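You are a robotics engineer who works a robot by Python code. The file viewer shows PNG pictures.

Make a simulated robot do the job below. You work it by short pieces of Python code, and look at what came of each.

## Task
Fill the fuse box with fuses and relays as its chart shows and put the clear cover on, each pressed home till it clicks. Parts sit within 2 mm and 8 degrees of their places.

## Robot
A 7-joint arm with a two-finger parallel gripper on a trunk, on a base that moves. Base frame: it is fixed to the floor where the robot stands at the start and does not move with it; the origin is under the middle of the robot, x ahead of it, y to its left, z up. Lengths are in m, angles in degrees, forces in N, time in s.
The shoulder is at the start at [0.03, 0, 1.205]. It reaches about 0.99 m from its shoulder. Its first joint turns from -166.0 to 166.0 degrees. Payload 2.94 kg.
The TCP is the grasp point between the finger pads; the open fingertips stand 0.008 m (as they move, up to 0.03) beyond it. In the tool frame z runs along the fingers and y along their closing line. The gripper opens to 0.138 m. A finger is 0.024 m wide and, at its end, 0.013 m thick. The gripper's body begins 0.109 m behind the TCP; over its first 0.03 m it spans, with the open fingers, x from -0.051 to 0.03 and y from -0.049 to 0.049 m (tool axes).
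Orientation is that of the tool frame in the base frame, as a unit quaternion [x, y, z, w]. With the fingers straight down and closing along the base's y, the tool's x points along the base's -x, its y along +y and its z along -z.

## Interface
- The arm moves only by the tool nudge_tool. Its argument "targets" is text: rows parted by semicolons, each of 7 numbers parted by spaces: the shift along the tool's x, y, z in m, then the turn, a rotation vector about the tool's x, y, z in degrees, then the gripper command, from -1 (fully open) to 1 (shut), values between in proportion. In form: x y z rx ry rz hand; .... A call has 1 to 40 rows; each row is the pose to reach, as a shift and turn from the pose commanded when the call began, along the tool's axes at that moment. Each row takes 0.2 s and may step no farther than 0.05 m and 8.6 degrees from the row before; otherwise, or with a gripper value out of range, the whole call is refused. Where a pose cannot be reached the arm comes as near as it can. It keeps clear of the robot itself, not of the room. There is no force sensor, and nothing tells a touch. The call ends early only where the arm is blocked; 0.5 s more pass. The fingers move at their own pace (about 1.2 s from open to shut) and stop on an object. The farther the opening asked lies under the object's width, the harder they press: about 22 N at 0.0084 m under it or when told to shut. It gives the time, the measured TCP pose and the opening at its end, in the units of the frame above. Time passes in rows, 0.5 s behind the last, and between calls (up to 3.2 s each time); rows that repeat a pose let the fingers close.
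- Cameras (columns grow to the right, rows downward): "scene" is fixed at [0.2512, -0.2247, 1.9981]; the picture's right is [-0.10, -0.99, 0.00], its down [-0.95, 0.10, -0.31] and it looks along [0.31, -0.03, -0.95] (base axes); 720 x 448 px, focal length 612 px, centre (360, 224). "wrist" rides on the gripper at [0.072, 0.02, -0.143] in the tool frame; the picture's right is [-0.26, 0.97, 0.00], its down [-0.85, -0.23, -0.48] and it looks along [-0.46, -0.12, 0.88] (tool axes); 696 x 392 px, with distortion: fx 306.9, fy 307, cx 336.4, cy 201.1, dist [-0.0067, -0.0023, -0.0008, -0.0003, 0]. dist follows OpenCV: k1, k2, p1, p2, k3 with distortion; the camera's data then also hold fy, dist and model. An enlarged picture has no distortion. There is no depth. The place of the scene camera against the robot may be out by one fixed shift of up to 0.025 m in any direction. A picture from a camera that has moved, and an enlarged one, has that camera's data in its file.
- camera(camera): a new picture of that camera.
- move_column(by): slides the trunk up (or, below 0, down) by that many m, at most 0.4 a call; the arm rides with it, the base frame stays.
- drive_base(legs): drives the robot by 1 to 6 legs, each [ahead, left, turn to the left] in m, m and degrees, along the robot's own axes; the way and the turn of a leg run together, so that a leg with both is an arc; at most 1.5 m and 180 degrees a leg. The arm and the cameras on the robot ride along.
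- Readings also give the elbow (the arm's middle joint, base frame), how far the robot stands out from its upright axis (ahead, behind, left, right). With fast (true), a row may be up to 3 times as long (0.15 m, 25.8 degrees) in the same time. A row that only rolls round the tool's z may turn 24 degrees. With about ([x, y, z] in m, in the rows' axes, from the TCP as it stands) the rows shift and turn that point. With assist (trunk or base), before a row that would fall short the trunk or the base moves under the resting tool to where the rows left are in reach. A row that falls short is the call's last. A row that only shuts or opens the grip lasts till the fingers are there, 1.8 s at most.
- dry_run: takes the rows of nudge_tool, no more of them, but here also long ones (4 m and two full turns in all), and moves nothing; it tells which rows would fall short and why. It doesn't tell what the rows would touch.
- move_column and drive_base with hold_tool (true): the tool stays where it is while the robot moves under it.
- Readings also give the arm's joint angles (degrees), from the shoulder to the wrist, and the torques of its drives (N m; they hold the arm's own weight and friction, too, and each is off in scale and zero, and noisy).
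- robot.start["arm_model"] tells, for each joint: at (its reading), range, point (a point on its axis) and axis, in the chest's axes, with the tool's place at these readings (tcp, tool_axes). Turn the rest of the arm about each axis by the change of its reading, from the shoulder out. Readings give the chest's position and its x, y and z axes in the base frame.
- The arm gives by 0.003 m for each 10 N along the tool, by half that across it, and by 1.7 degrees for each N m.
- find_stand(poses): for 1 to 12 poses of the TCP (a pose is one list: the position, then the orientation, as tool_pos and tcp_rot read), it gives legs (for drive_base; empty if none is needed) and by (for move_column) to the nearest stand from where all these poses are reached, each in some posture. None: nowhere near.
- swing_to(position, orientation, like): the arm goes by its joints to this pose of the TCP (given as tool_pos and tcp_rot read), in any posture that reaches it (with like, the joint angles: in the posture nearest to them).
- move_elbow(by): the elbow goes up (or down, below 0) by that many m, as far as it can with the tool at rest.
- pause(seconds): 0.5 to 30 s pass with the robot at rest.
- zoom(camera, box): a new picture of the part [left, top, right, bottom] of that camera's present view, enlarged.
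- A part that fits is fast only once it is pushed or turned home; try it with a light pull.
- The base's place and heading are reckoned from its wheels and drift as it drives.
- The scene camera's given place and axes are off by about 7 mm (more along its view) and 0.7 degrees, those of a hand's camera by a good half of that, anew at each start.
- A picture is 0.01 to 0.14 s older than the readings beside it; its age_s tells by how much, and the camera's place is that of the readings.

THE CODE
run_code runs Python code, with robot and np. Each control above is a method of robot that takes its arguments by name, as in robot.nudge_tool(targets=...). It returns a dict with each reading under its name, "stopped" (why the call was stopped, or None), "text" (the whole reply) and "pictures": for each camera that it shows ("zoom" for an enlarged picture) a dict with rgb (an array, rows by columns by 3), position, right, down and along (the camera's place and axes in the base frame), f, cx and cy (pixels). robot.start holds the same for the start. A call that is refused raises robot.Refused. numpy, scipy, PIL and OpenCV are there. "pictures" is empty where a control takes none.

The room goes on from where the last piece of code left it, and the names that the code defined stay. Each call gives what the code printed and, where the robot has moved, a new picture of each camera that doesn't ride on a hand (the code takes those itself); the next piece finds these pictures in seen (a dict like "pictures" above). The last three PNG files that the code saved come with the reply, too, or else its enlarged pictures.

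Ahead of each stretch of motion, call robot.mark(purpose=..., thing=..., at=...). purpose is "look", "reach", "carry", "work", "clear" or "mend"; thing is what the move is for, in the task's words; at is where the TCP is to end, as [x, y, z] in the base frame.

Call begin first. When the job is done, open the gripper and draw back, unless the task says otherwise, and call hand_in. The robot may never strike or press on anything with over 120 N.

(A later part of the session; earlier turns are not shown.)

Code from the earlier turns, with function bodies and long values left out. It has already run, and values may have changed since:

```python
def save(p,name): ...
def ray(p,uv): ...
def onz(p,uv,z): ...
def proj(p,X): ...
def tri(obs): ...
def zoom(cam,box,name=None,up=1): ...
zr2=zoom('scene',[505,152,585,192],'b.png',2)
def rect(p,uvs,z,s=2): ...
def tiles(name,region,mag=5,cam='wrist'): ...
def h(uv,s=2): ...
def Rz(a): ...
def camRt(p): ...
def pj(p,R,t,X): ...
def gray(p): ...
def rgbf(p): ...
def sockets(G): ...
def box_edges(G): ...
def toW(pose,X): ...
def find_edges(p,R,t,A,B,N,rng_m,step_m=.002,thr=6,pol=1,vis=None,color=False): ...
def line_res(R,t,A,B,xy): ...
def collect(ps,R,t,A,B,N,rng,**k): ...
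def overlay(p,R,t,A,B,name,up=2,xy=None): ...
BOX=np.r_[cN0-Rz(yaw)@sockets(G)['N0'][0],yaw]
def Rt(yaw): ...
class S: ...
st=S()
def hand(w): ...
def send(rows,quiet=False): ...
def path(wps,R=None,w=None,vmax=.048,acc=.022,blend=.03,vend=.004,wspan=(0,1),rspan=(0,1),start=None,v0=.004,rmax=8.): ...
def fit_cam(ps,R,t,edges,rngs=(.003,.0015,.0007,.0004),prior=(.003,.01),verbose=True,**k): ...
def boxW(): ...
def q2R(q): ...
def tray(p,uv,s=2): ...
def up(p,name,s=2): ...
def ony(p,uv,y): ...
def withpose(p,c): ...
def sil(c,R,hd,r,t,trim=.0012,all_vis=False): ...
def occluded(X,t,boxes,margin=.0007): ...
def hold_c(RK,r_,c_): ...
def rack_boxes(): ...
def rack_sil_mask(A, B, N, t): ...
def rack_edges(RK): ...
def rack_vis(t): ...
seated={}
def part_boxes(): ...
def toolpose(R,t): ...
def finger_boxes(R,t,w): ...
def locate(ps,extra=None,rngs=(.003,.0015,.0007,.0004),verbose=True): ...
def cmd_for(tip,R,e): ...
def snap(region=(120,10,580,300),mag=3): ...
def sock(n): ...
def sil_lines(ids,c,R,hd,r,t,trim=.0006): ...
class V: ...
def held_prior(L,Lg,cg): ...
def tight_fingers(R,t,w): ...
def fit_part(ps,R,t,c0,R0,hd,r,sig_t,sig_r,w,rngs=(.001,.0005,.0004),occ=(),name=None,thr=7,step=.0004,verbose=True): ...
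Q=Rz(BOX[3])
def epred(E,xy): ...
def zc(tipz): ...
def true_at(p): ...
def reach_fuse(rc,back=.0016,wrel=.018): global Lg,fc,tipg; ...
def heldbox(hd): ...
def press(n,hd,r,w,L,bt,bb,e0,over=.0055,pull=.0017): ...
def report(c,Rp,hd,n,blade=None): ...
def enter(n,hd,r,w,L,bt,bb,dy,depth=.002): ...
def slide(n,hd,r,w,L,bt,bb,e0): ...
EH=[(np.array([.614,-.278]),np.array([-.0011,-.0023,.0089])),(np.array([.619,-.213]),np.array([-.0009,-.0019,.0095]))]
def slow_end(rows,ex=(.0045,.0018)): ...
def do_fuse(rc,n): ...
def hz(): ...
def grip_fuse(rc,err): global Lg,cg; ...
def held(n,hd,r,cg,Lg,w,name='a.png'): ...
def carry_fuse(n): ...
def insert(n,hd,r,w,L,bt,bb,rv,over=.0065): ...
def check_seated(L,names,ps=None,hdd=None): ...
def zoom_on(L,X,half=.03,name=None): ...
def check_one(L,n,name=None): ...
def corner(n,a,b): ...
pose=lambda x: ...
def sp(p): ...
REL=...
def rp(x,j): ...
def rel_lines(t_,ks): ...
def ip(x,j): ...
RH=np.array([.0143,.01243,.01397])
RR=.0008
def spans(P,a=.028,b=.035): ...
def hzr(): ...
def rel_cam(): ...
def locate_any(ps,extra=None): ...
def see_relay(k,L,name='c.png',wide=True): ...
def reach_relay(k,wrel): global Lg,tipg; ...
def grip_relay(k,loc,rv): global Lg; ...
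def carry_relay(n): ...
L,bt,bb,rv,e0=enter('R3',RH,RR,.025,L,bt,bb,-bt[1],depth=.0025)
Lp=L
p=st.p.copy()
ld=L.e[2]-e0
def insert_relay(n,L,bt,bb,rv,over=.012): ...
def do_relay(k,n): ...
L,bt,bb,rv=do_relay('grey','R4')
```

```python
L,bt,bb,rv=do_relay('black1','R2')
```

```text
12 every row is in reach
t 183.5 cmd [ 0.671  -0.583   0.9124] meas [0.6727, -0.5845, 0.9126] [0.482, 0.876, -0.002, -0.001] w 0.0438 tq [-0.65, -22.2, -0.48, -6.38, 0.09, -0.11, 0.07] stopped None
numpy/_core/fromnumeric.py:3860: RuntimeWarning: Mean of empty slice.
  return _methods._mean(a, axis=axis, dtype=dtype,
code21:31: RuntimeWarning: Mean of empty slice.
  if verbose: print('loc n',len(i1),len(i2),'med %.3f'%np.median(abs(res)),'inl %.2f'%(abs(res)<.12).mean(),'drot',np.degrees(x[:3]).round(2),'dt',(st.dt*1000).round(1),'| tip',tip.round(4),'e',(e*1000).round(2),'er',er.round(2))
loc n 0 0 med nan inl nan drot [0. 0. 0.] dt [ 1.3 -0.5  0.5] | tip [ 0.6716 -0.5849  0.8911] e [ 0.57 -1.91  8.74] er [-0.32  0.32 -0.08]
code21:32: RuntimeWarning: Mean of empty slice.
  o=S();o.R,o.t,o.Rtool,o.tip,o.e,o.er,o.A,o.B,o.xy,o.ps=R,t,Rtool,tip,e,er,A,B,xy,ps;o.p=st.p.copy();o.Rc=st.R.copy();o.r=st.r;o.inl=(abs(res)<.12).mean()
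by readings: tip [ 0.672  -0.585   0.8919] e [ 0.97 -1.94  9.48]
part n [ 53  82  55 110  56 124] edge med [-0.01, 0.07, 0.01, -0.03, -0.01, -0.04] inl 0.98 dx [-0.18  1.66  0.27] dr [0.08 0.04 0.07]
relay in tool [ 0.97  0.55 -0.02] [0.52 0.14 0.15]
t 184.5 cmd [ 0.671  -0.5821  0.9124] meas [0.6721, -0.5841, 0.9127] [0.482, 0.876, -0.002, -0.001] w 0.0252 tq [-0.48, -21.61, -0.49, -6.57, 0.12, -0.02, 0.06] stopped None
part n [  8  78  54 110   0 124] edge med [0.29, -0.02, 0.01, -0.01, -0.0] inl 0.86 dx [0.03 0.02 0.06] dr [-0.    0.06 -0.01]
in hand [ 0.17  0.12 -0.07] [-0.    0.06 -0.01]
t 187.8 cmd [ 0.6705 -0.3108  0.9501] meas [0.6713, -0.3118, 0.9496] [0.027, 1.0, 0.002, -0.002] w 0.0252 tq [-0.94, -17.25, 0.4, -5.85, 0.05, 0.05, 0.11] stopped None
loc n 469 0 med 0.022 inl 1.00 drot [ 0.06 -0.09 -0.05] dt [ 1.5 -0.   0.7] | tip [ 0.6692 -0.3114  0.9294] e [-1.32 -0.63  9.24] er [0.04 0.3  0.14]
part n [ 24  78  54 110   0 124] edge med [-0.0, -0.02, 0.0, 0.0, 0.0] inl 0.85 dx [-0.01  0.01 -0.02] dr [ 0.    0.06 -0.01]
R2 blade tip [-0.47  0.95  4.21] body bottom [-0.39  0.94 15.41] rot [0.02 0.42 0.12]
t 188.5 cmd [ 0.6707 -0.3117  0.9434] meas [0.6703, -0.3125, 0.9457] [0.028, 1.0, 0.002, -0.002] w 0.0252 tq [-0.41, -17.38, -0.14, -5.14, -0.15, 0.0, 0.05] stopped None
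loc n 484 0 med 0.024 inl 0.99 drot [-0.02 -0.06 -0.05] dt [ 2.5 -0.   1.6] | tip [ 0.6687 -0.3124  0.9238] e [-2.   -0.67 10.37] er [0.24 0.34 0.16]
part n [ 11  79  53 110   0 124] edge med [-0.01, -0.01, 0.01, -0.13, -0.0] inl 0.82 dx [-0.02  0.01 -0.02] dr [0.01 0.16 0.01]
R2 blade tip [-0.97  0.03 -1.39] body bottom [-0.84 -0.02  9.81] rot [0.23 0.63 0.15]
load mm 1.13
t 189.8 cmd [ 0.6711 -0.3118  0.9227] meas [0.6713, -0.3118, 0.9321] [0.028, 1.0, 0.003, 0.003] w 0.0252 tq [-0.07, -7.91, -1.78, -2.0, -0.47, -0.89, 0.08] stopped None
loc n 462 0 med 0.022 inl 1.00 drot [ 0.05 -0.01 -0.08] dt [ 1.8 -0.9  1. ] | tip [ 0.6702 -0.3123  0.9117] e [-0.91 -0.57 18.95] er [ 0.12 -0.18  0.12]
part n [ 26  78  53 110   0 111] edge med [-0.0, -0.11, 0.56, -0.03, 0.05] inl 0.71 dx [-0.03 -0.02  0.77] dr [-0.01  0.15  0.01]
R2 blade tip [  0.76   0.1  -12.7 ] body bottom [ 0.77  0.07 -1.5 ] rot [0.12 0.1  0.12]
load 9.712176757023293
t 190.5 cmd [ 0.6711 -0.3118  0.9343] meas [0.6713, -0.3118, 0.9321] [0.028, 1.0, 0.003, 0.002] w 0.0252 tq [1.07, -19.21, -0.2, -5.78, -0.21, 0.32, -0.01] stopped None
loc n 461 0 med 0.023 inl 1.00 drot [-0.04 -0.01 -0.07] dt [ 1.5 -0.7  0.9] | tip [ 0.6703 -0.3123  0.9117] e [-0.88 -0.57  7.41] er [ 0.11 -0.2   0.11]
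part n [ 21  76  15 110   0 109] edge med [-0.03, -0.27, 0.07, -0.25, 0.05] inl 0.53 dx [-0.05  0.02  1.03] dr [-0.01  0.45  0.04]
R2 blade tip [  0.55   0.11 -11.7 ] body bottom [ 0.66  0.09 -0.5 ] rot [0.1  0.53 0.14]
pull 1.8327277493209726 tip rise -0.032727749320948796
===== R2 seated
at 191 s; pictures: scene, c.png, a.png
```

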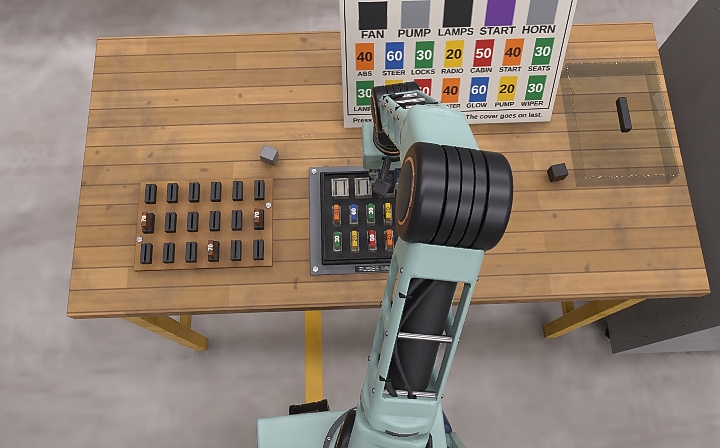

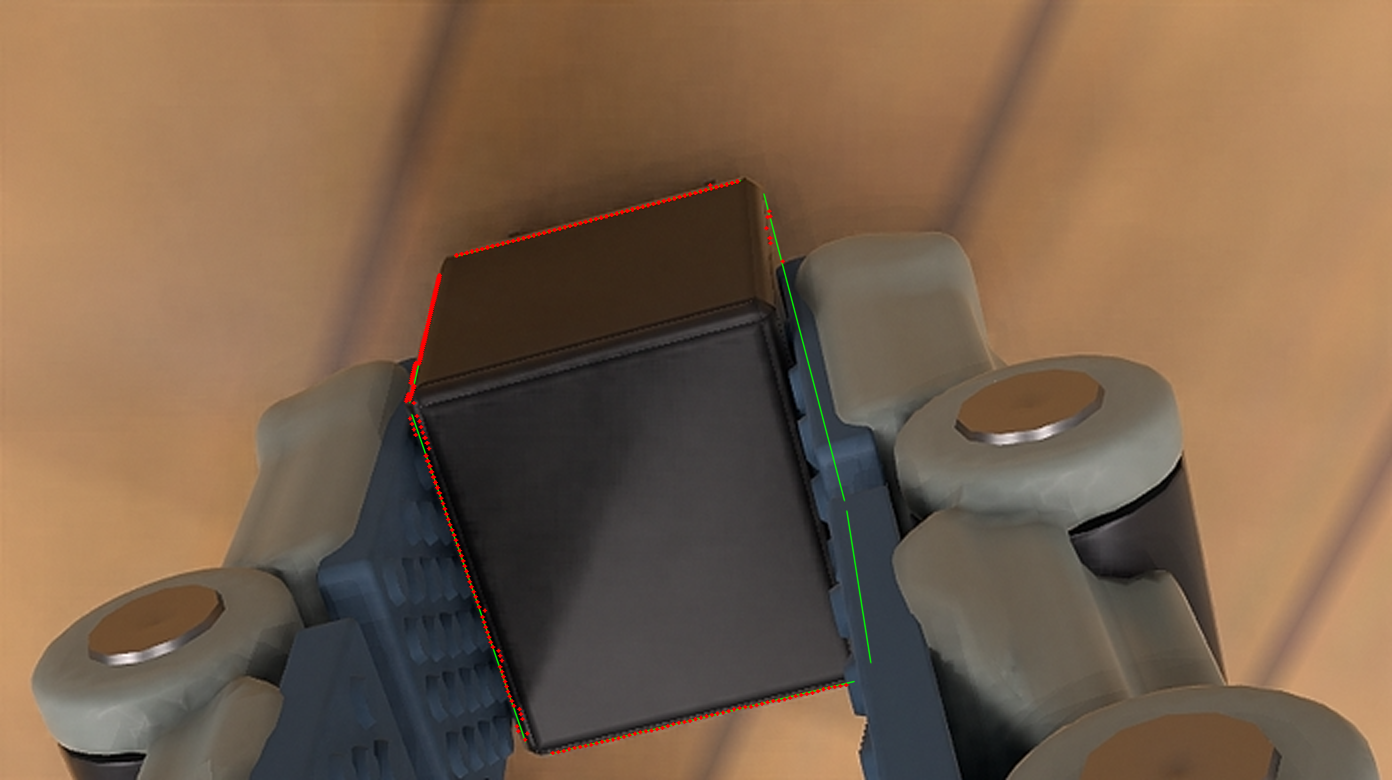

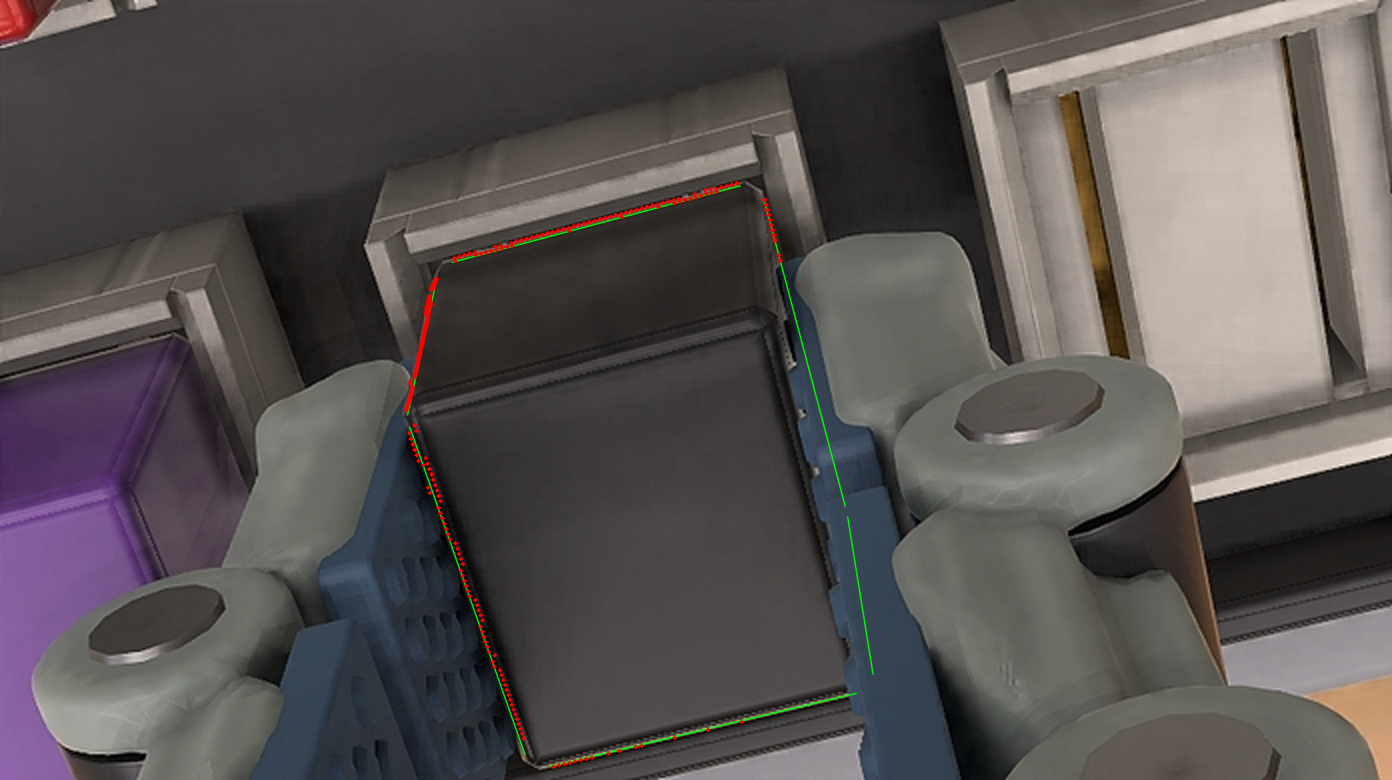

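```python
def refit_relay(L,n,name='a.png'):
    best=None;pz=hzr()
    for dz in (0,.001,.002):
        c0=sock(n)+Q@np.array([.0003,.00005,0])+[0,0,-.005+RH[2]+dz]
        c,Rp=fit_part(pz,L.R,L.t,c0,Rz(BOX[3]),RH,RR,np.array([.0002,.0001,.002]),np.array([.3,.4,.3]),.025,rngs=(.0005,.0003),name=name if dz==0 else None)
        report(c,Rp,RH,n)
refit_relay(L,'R2')
check_one(L,'R4','b.png')
```

```text
part n [ 21  54  53 110   0 115] edge med [-0.01, -0.14, 0.03, -0.15, -0.09] inl 0.81 dx [0.04 0.08 0.44] dr [-0.05  0.22 -0.01]
R2 blade tip [  0.25   0.1  -10.76] body bottom [0.29 0.11 0.44] rot [-0.05  0.22 -0.01]
part n [ 21  58  54 110   0 118] edge med [-0.01, -0.14, 0.03, -0.14, -0.1] inl 0.79 dx [ 0.02  0.08 -0.52] dr [-0.05  0.23 -0.02]
R2 blade tip [  0.22   0.1  -10.72] body bottom [0.27 0.11 0.48] rot [-0.05  0.23 -0.02]
part n [ 22  66  54 108   0 117] edge med [-0.01, -0.14, 0.02, -0.12, -0.12] inl 0.82 dx [-0.01  0.07 -1.46] dr [-0.04  0.24 -0.03]
R2 blade tip [  0.18   0.11 -10.66] body bottom [0.23 0.12 0.54] rot [-0.04  0.24 -0.03]
part n [ 0  1 53  0 26 54] edge med [-0.52, 0.01, -0.41, 0.03] inl 0.79 dx [0.25 0.05 0.96] dr [-0.03  0.05  0.02]
check R4 [0.25 0.05 0.96]
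at 191 s; pictures: a.png, b.png
```

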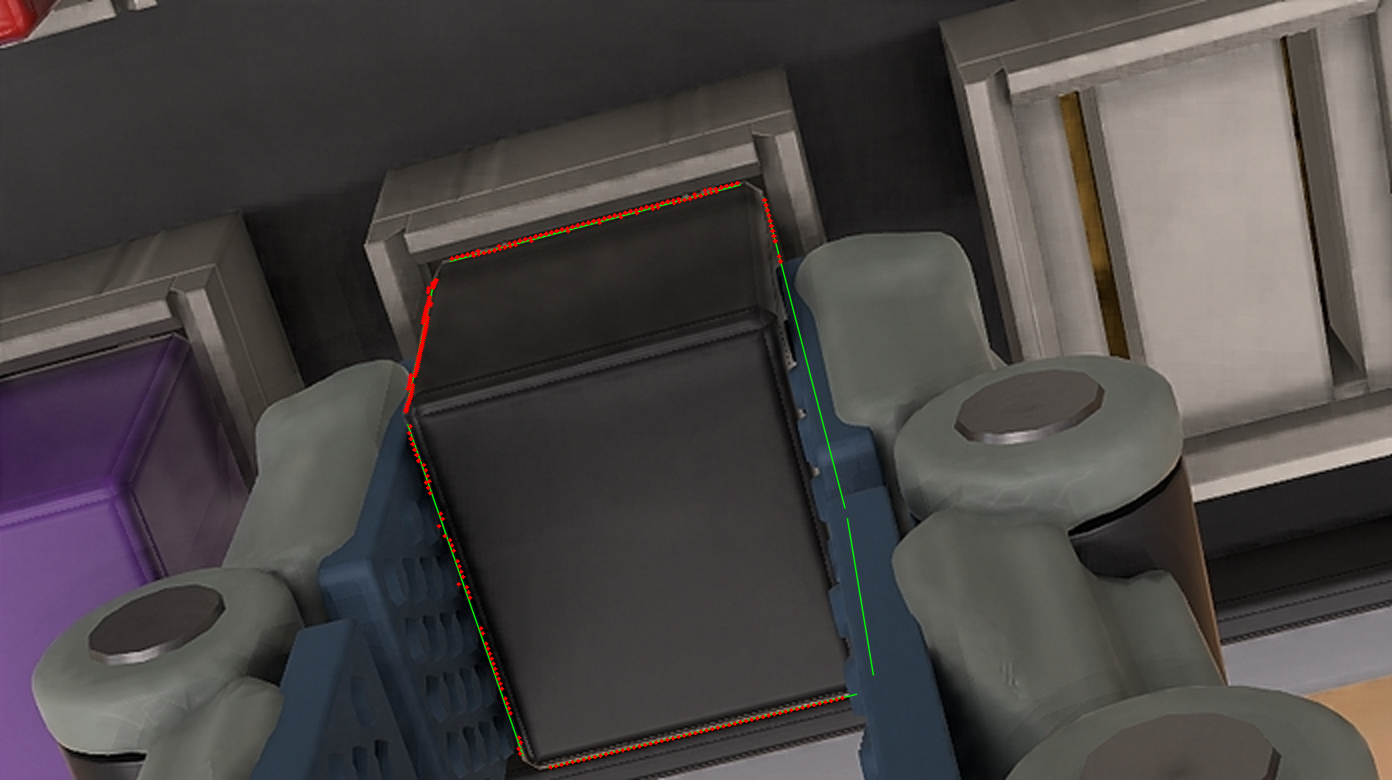

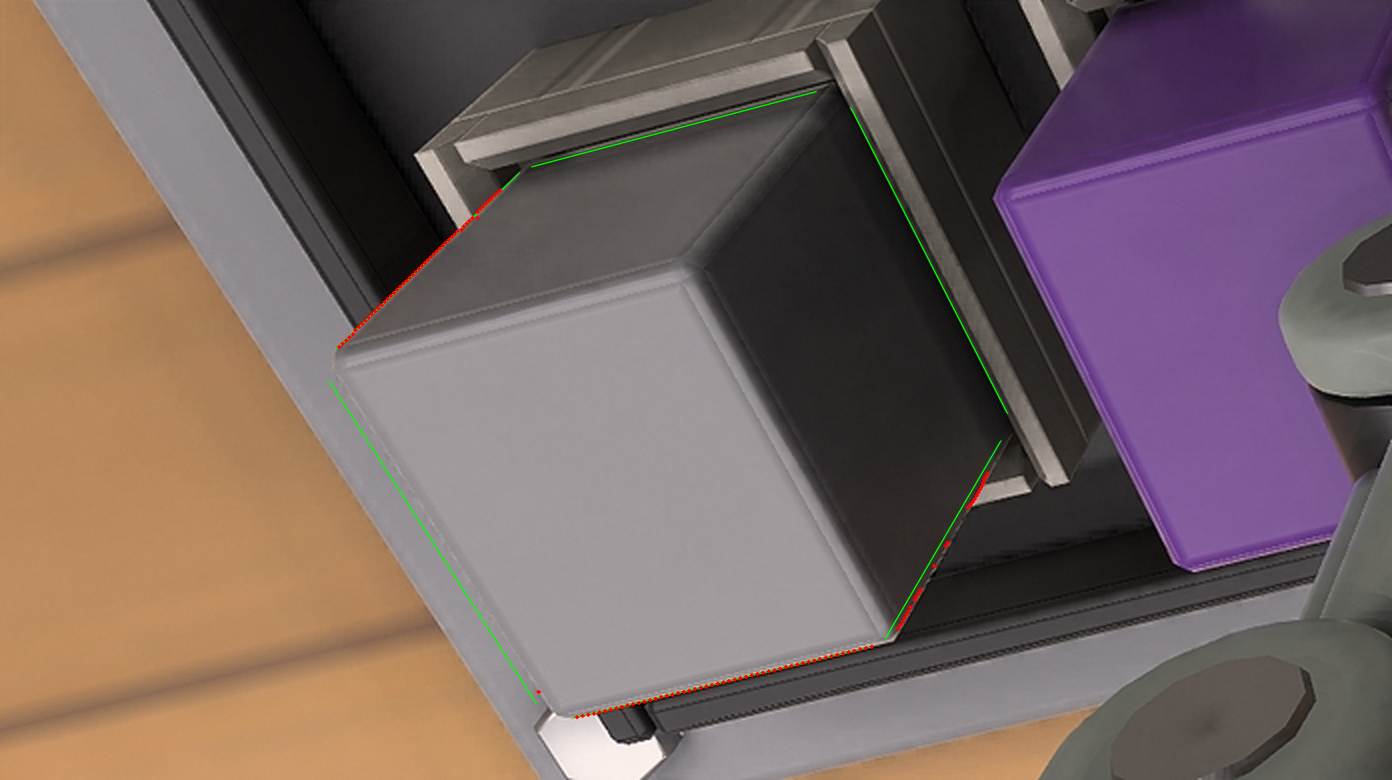

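```python
cc=onz(sp(zr2),h((1281,719)),.8667);print('cover near-left corner',cc.round(4),onz(sp(zr2),h((1170,0)),.8667).round(4))
assert REL['black2'][1]-cc[1]>.025
L,bt,bb,rv=do_relay('black2','R0')
refit_relay(L,'R0')
```

```text
cover near-left corner [ 0.6462 -0.6895  0.8667] [ 0.7326 -0.6946  0.8667]
16 every row is in reach
t 194.9 cmd [ 0.6699 -0.6468  0.9122] meas [0.6722, -0.6478, 0.9109] [0.655, 0.755, 0.002, -0.001] w 0.0432 tq [-0.52, -23.36, -1.07, -6.85, 0.13, -0.15, 0.04] stopped None
loc n 0 0 med nan inl nan drot [0. 0. 0.] dt [ 1.5 -0.7  0.9] | tip [ 0.6713 -0.6456  0.8897] e [1.43 1.11 7.49] er [ 0.14 -0.01  0.09]
by readings: tip [ 0.6715 -0.6454  0.89  ] e [1.63 1.33 7.83]
part n [ 91  76  51 110  30 124] edge med [-0.05, 0.05, -0.01, -0.02, 0.31, -0.07] inl 0.95 dx [-2.24  1.99  0.11] dr [ 0.1   0.03 -0.92]
relay in tool [-0.88  0.49 -1.73] [ 0.07 -0.11 -1.01]
t 195.6 cmd [ 0.6704 -0.6474  0.9132] meas [0.6702, -0.6503, 0.9129] [0.655, 0.755, 0.001, 0.0] w 0.0249 tq [-0.68, -23.13, -1.31, -7.55, 0.16, 0.04, 0.04] stopped None
part n [  5  77  53 110   0 124] edge med [0.1, -0.03, 0.01, -0.01, -0.03] inl 0.88 dx [-0.36  0.04 -0.27] dr [-0.02  0.01  0.03]
in hand [ 0.18  0.14 -0.42] [-0.02  0.01  0.03]
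t 199.7 cmd [ 0.6756 -0.2228  0.9495] meas [0.6766, -0.2245, 0.9503] [0.028, 1.0, 0.0, -0.001] w 0.0249 tq [-0.73, -17.26, 0.55, -5.47, 0.06, -0.12, 0.09] stopped None
loc n 362 0 med 0.023 inl 0.96 drot [ 0.03 -0.05 -0.09] dt [ 2.4 -1.3  2.3] | tip [ 0.6754 -0.2247  0.9287] e [-0.19 -1.84  9.14] er [-0.06  0.13  0.13]
part n [ 14  79  53 110   0 121] edge med [-0.01, -0.04, 0.0, 0.02, 0.14] inl 0.73 dx [-0.02 -0.   -0.06] dr [-0.   -0.04 -0.01]
R0 blade tip [ 0.93 -0.16  3.83] body bottom [ 0.94 -0.14 15.03] rot [-0.1   0.09  0.15]
t 200.5 cmd [ 0.6749 -0.2226  0.9432] meas [0.6762, -0.2241, 0.9431] [0.028, 1.0, 0.0, 0.0] w 0.0249 tq [-0.98, -16.78, 0.48, -4.86, 0.0, -0.07, 0.08] stopped None
loc n 365 0 med 0.023 inl 0.95 drot [ 0.11 -0.08 -0.13] dt [1.3 0.3 2. ] | tip [ 0.6737 -0.2245  0.9228] e [-1.2  -1.85  9.54] er [-0.02  0.14  0.05]
part n [  6  79  53 110   0 116] edge med [-0.02, -0.01, 0.02, -0.07, 0.05] inl 0.86 dx [-0.03  0.01 -0.11] dr [-0.01  0.26  0.01]
R0 blade tip [-0.94 -0.05 -2.21] body bottom [-0.87 -0.04  8.99] rot [-0.06  0.37  0.07]
load mm 0.40
t 201.6 cmd [ 0.6753 -0.2227  0.9226] meas [0.6771, -0.2248, 0.9333] [0.029, 1.0, 0.001, 0.002] w 0.0249 tq [-0.48, -7.28, -0.46, -1.63, 0.01, -0.84, 0.07] stopped None
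loc n 345 0 med 0.023 inl 0.96 drot [ 0.14 -0.03 -0.06] dt [ 2.7 -0.2  0.2] | tip [ 0.6747 -0.2244  0.912 ] e [-0.63 -1.75 19.33] er [-0.08 -0.16  0.08]
part n [ 26  71  53 110   0 115] edge med [-0.02, -0.07, 0.05, -0.02, 0.09] inl 0.70 dx [-0.01  0.01  1.39] dr [-0.    0.28 -0.02]
R0 blade tip [  0.19   0.07 -11.5 ] body bottom [ 0.21  0.09 -0.3 ] rot [-0.09  0.08  0.08]
load 10.189352489372695
t 202.4 cmd [ 0.6753 -0.2227  0.9346] meas [0.6771, -0.2247, 0.9333] [0.029, 1.0, 0.0, 0.002] w 0.0249 tq [-1.97, -18.28, 1.92, -4.18, 0.6, 0.53, 0.11] stopped None
loc n 341 0 med 0.022 inl 0.96 drot [ 0.09 -0.08  0.08] dt [ 2.2 -0.2  0.3] | tip [ 0.6747 -0.2244  0.912 ] e [-0.63 -1.7   7.36] er [-0.17 -0.14  0.05]
part n [ 20  56  53 110   0 114] edge med [-0.02, -0.07, 0.02, -0.01, 0.07] inl 0.76 dx [-0.04  0.01  0.13] dr [ 0.01  0.13 -0.01]
R0 blade tip [  0.09   0.1  -11.36] body bottom [ 0.13  0.13 -0.16] rot [-0.18  0.23  0.05]
pull 1.7834572256582026 tip rise 0.016542774341821165
===== R0 seated
part n [ 21  61  54 110   0 118] edge med [-0.03, -0.13, 0.02, -0.03, 0.02] inl 0.78 dx [-0.07  0.05 -0.23] dr [-0.01  0.2  -0.03]
R0 blade tip [  0.14   0.09 -11.43] body bottom [ 0.18  0.09 -0.23] rot [-0.01  0.2  -0.03]
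part n [ 22  46  54 110   0 117] edge med [-0.03, -0.14, 0.02, -0.03, -0.0] inl 0.78 dx [-0.08  0.05 -1.2 ] dr [-0.    0.19 -0.03]
R0 blade tip [  0.13   0.1  -11.4 ] body bottom [ 0.17  0.1  -0.2 ] rot [-0.    0.19 -0.03]
part n [ 16  39  50   0   0 110] edge med [-0.04, -0.13, 0.01, 0.03] inl 0.76 dx [-0.01  0.07 -1.02] dr [-0.    0.04 -0.06]
R0 blade tip [  0.28   0.12 -10.22] body bottom [0.28 0.12 0.98] rot [-0.    0.04 -0.06]
at 202 s; pictures: scene, c.png, a.png
```

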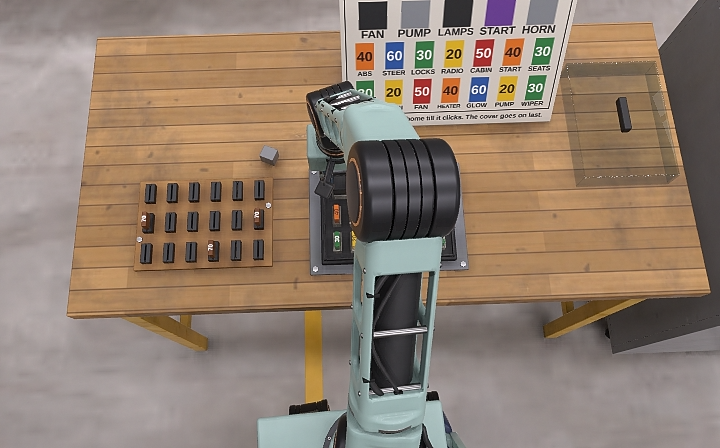

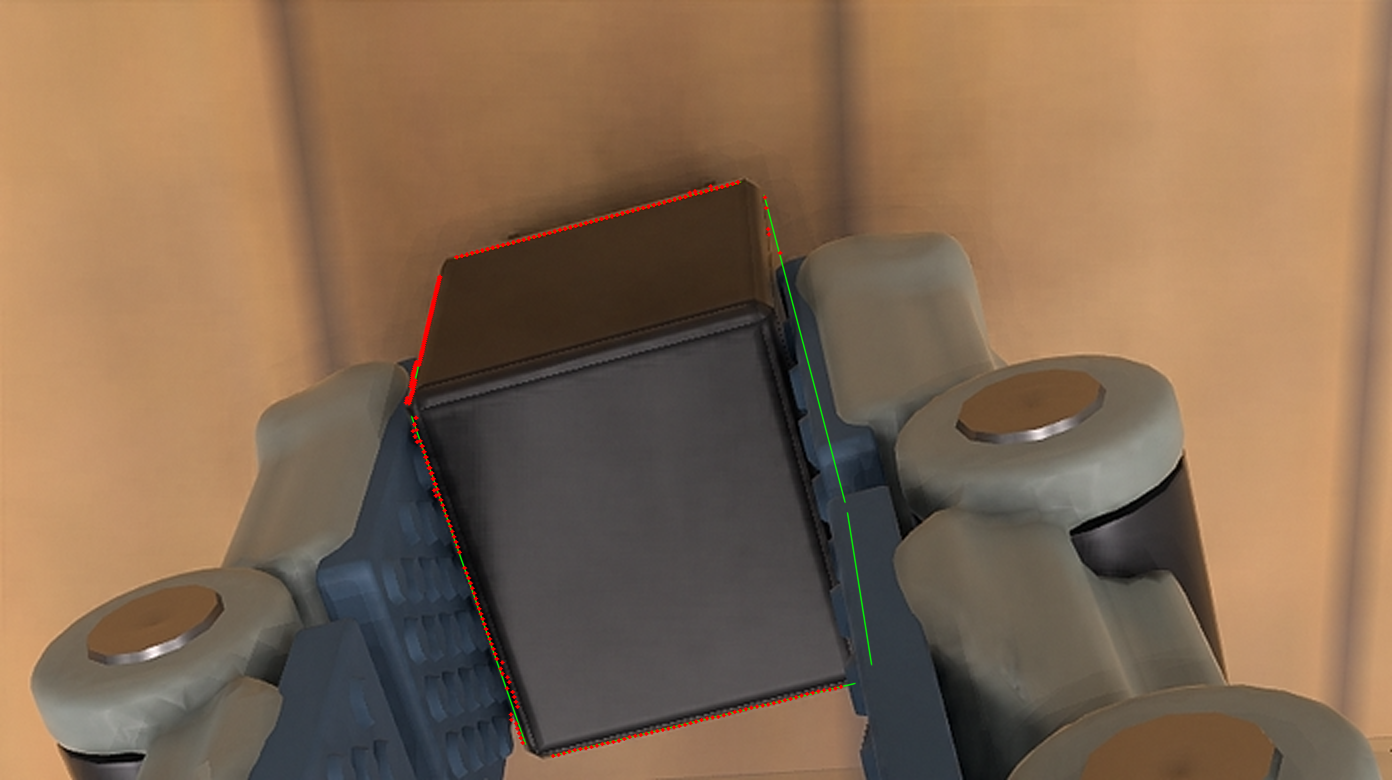

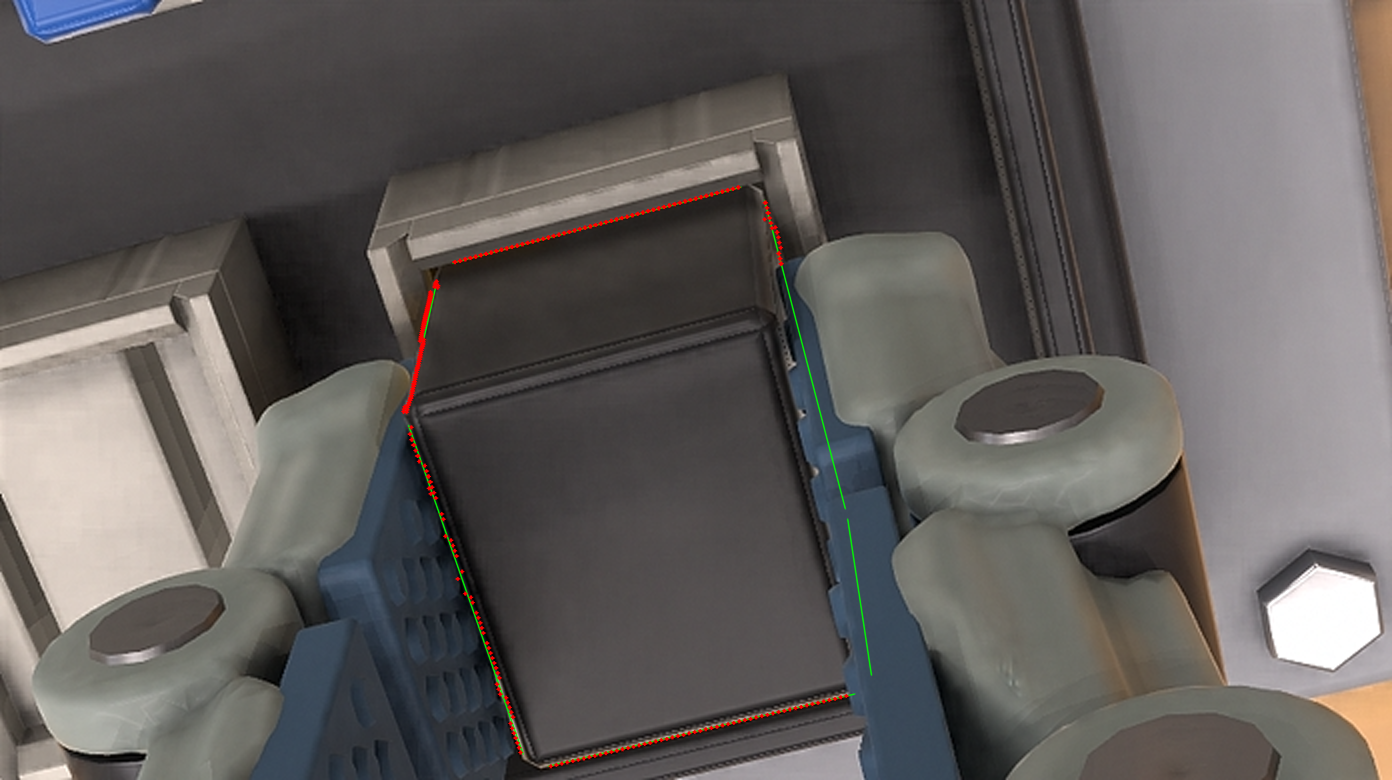

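```python
L,bt,bb,rv=do_relay('greyL','R1')
refit_relay(L,'R1')
w=robot.camera(camera='wrist')['pictures']['wrist']; save(w,'d.png')
```

```text
13 every row is in reach
t 206.5 cmd [ 0.759  -0.0908  0.9126] meas [0.7595, -0.0918, 0.9132] [-0.525, 0.851, 0.002, 0.0] w 0.044 tq [-0.43, -21.37, 2.95, -5.69, 0.13, -0.06, 0.07] stopped None
loc n 0 293 med 0.025 inl 0.99 drot [-0.   -0.06 -0.08] dt [1.2 2.  2.4] | tip [ 0.7609 -0.0923  0.8927] e [ 1.89 -1.49 10.08] er [ 0.2  -0.07 -0.08]
part n [ 76  72  55 110  24 123] edge med [-0.04, 0.02, 0.06, -0.04, 0.37, 0.02] inl 0.93 dx [ 1.12 -2.72  0.9 ] dr [ 0.06  0.06 -1.13]
relay in tool [-0.41 -0.79  0.16] [ 0.04  0.27 -1.06]
t 207.5 cmd [ 0.7597 -0.0908  0.9125] meas [0.7608, -0.0912, 0.9139] [-0.525, 0.851, 0.002, 0.0] w 0.0251 tq [-0.57, -21.04, 2.99, -6.08, 0.09, -0.05, 0.06] stopped None
part n [ 32  44  54 110   0 124] edge med [0.07, -0.05, -0.03, -0.02, -0.15] inl 0.77 dx [-0.59 -0.02 -0.69] dr [-0.11  0.08  0.18]
in hand [0.51 0.08 0.75] [-0.11  0.08  0.18]
t 211.0 cmd [ 0.6732 -0.2669  0.9508] meas [0.6714, -0.2694, 0.9511] [0.027, 1.0, -0.002, -0.002] w 0.0251 tq [-0.11, -17.02, 0.81, -5.38, 0.14, -0.09, 0.01] stopped None
loc n 407 0 med 0.021 inl 0.98 drot [ 0.09 -0.02 -0.1 ] dt [ 2.1 -0.3  1.8] | tip [ 0.6707 -0.269   0.9302] e [-2.5  -2.11  9.35] er [-0.45  0.37  0.26]
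part n [ 10  22  54 110   0 124] edge med [0.03, 0.02, -0.01, -0.0, -0.03] inl 0.93 dx [ 0.02 -0.02 -0.06] dr [-0.05  0.07  0.06]
R1 blade tip [-1.71 -1.02  4.15] body bottom [-1.62 -0.9  15.35] rot [-0.63  0.49  0.5 ]
t 211.8 cmd [ 0.6745 -0.266   0.9442] meas [0.6748, -0.2676, 0.9453] [0.028, 1.0, -0.004, -0.001] w 0.0251 tq [-1.85, -15.41, 2.16, -5.37, 0.59, -0.2, 0.03] stopped None
loc n 399 0 med 0.020 inl 0.97 drot [ 0.07 -0.1  -0.15] dt [ 1.3  0.1 -0.5] | tip [ 0.6723 -0.2679  0.9249] e [-2.18 -1.93 10.76] er [-0.59  0.25  0.11]
part n [ 25  52  53 109   0 113] edge med [0.02, -0.03, -0.01, 0.0, -0.02] inl 0.95 dx [ 0.02  0.01 -0.07] dr [-0.05  0.02  0.02]
R1 blade tip [-0.12  0.13 -1.15] body bottom [-0.04  0.29 10.04] rot [-0.82  0.38  0.37]
load mm 1.41
t 212.9 cmd [ 0.6745 -0.266   0.9235] meas [0.6732, -0.2679, 0.935] [0.028, 1.0, -0.001, 0.001] w 0.0251 tq [-1.78, -7.29, 0.91, -1.48, 0.41, -1.26, 0.0] stopped None
loc n 373 0 med 0.023 inl 0.97 drot [ 0.17 -0.12 -0.09] dt [ 1.9 -0.3  0.8] | tip [ 0.6727 -0.2683  0.9137] e [-1.84 -2.31 20.14] er [-0.31  0.07  0.11]
part n [ 30  61  53 110   0 124] edge med [-0.1, 0.02, 0.06, -0.06, 0.04] inl 0.90 dx [-0.05  0.03  1.32] dr [ 0.12  0.34 -0.07]
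R1 blade tip [ 1.300e-01  1.000e-02 -1.102e+01] body bottom [0.23 0.08 0.18] rot [-0.35  0.53  0.28]
load 10.792478177360287
t 213.7 cmd [ 0.6745 -0.266   0.9361] meas [0.6733, -0.268, 0.935] [0.028, 1.0, 0.0, -0.001] w 0.0251 tq [-2.1, -20.06, 1.94, -6.79, 0.38, -0.5, 0.09] stopped None
loc n 374 0 med 0.023 inl 0.97 drot [ 0.06 -0.05 -0.1 ] dt [ 2.1 -0.5  1.4] | tip [ 0.6727 -0.2683  0.9136] e [-1.79 -2.35  7.5 ] er [-0.25  0.21  0.1 ]
part n [ 25  46  54 110   0 124] edge med [-0.06, -0.0, 0.03, -0.04, 0.04] inl 0.99 dx [-0.06  0.03  0.21] dr [ 0.1   0.19 -0.07]
R1 blade tip [ -0.03   0.07 -10.85] body bottom [0.14 0.11 0.35] rot [-0.2   0.87  0.2 ]
pull 1.845514755547839 tip rise -0.045514755547815255
===== R1 seated
part n [ 26  50  54 109   0 124] edge med [-0.02, -0.03, 0.06, -0.08, -0.0] inl 0.97 dx [-0.03  0.09  0.51] dr [-0.08  0.34 -0.04]
R1 blade tip [  0.12   0.1  -10.69] body bottom [0.18 0.12 0.51] rot [-0.08  0.34 -0.04]
part n [ 26  50  54 109   0 124] edge med [-0.01, -0.04, 0.06, -0.08, -0.01] inl 0.97 dx [-0.04  0.09 -0.46] dr [-0.09  0.34 -0.04]
R1 blade tip [  0.11   0.1  -10.66] body bottom [0.17 0.12 0.54] rot [-0.09  0.34 -0.04]
part n [ 24  49  54 108   0 124] edge med [-0.01, -0.04, 0.05, -0.09, -0.01] inl 0.97 dx [-0.05  0.09 -1.43] dr [-0.1   0.33 -0.03]
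R1 blade tip [  0.11   0.1  -10.63] body bottom [0.17 0.12 0.57] rot [-0.1   0.33 -0.03]
at 214 s; pictures: scene, c.png, a.png, d.png
```

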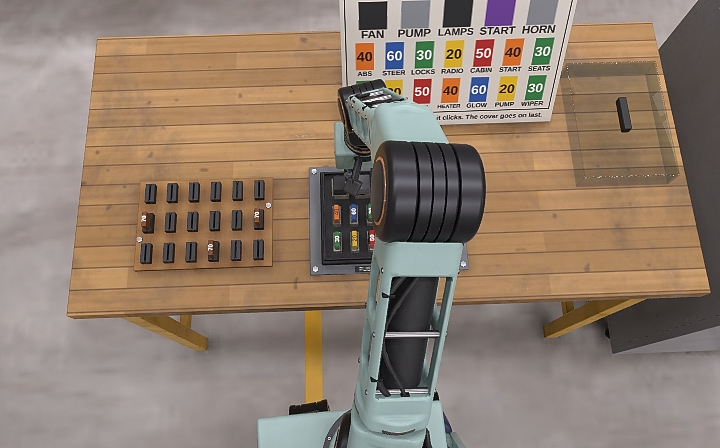

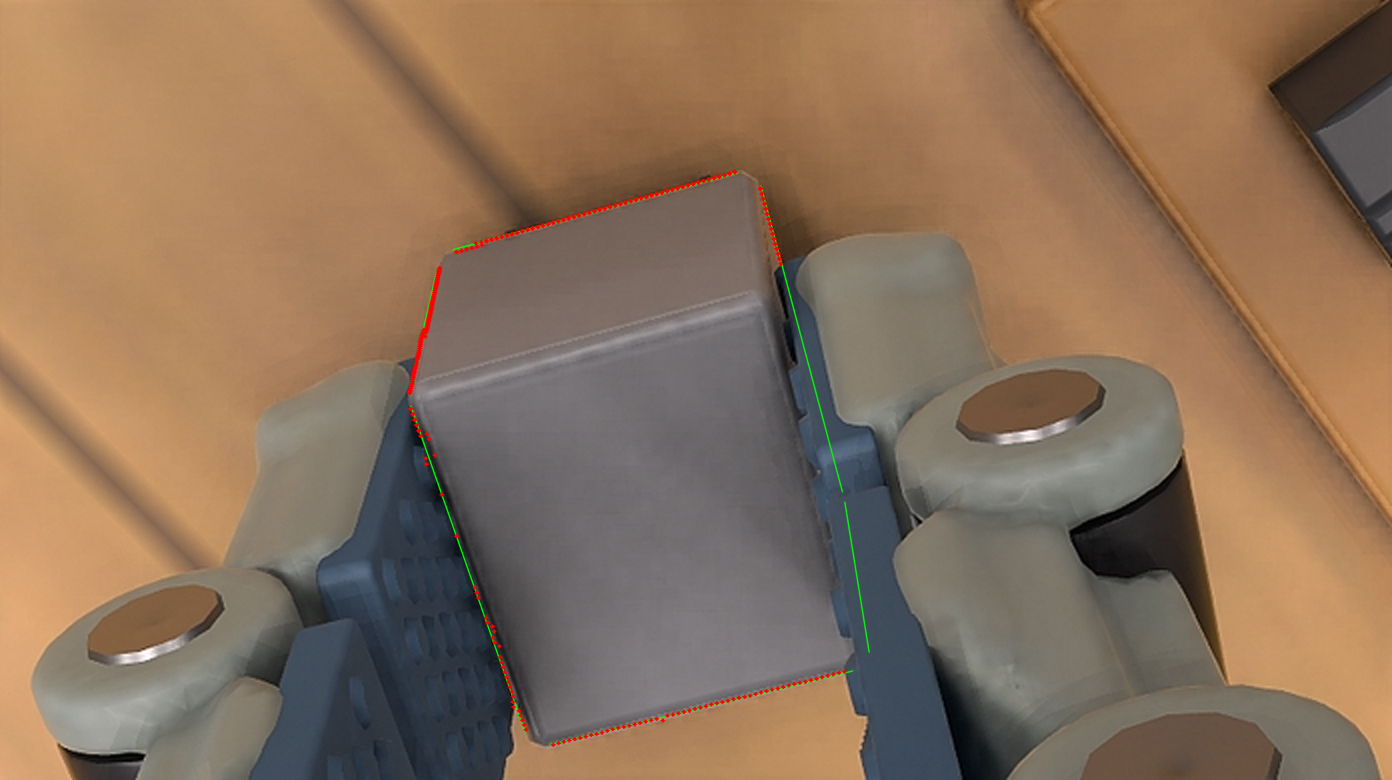

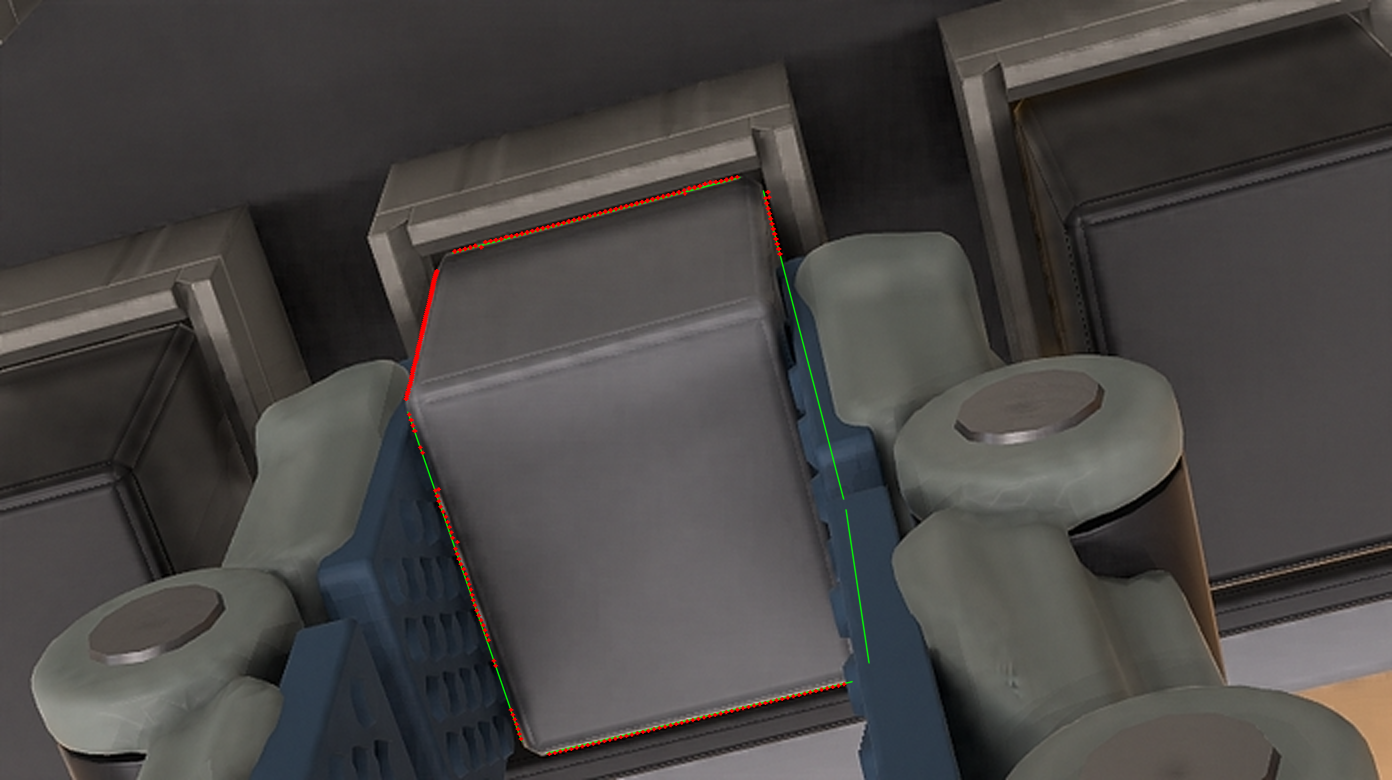

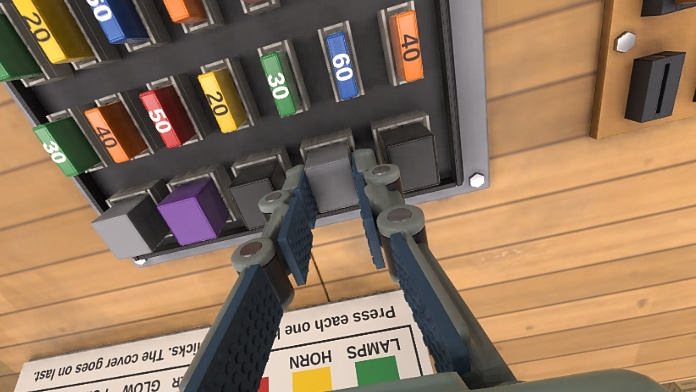

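```python
cv1=zoom('scene',[555,50,675,125],'a.png',2)
cv2_=zoom('scene',[570,120,690,195],'b.png',2)
lip1=zoom('wrist',[400,130,520,200],'c.png',2)
```

```text
at 214 s; pictures: a.png, b.png, c.png
```

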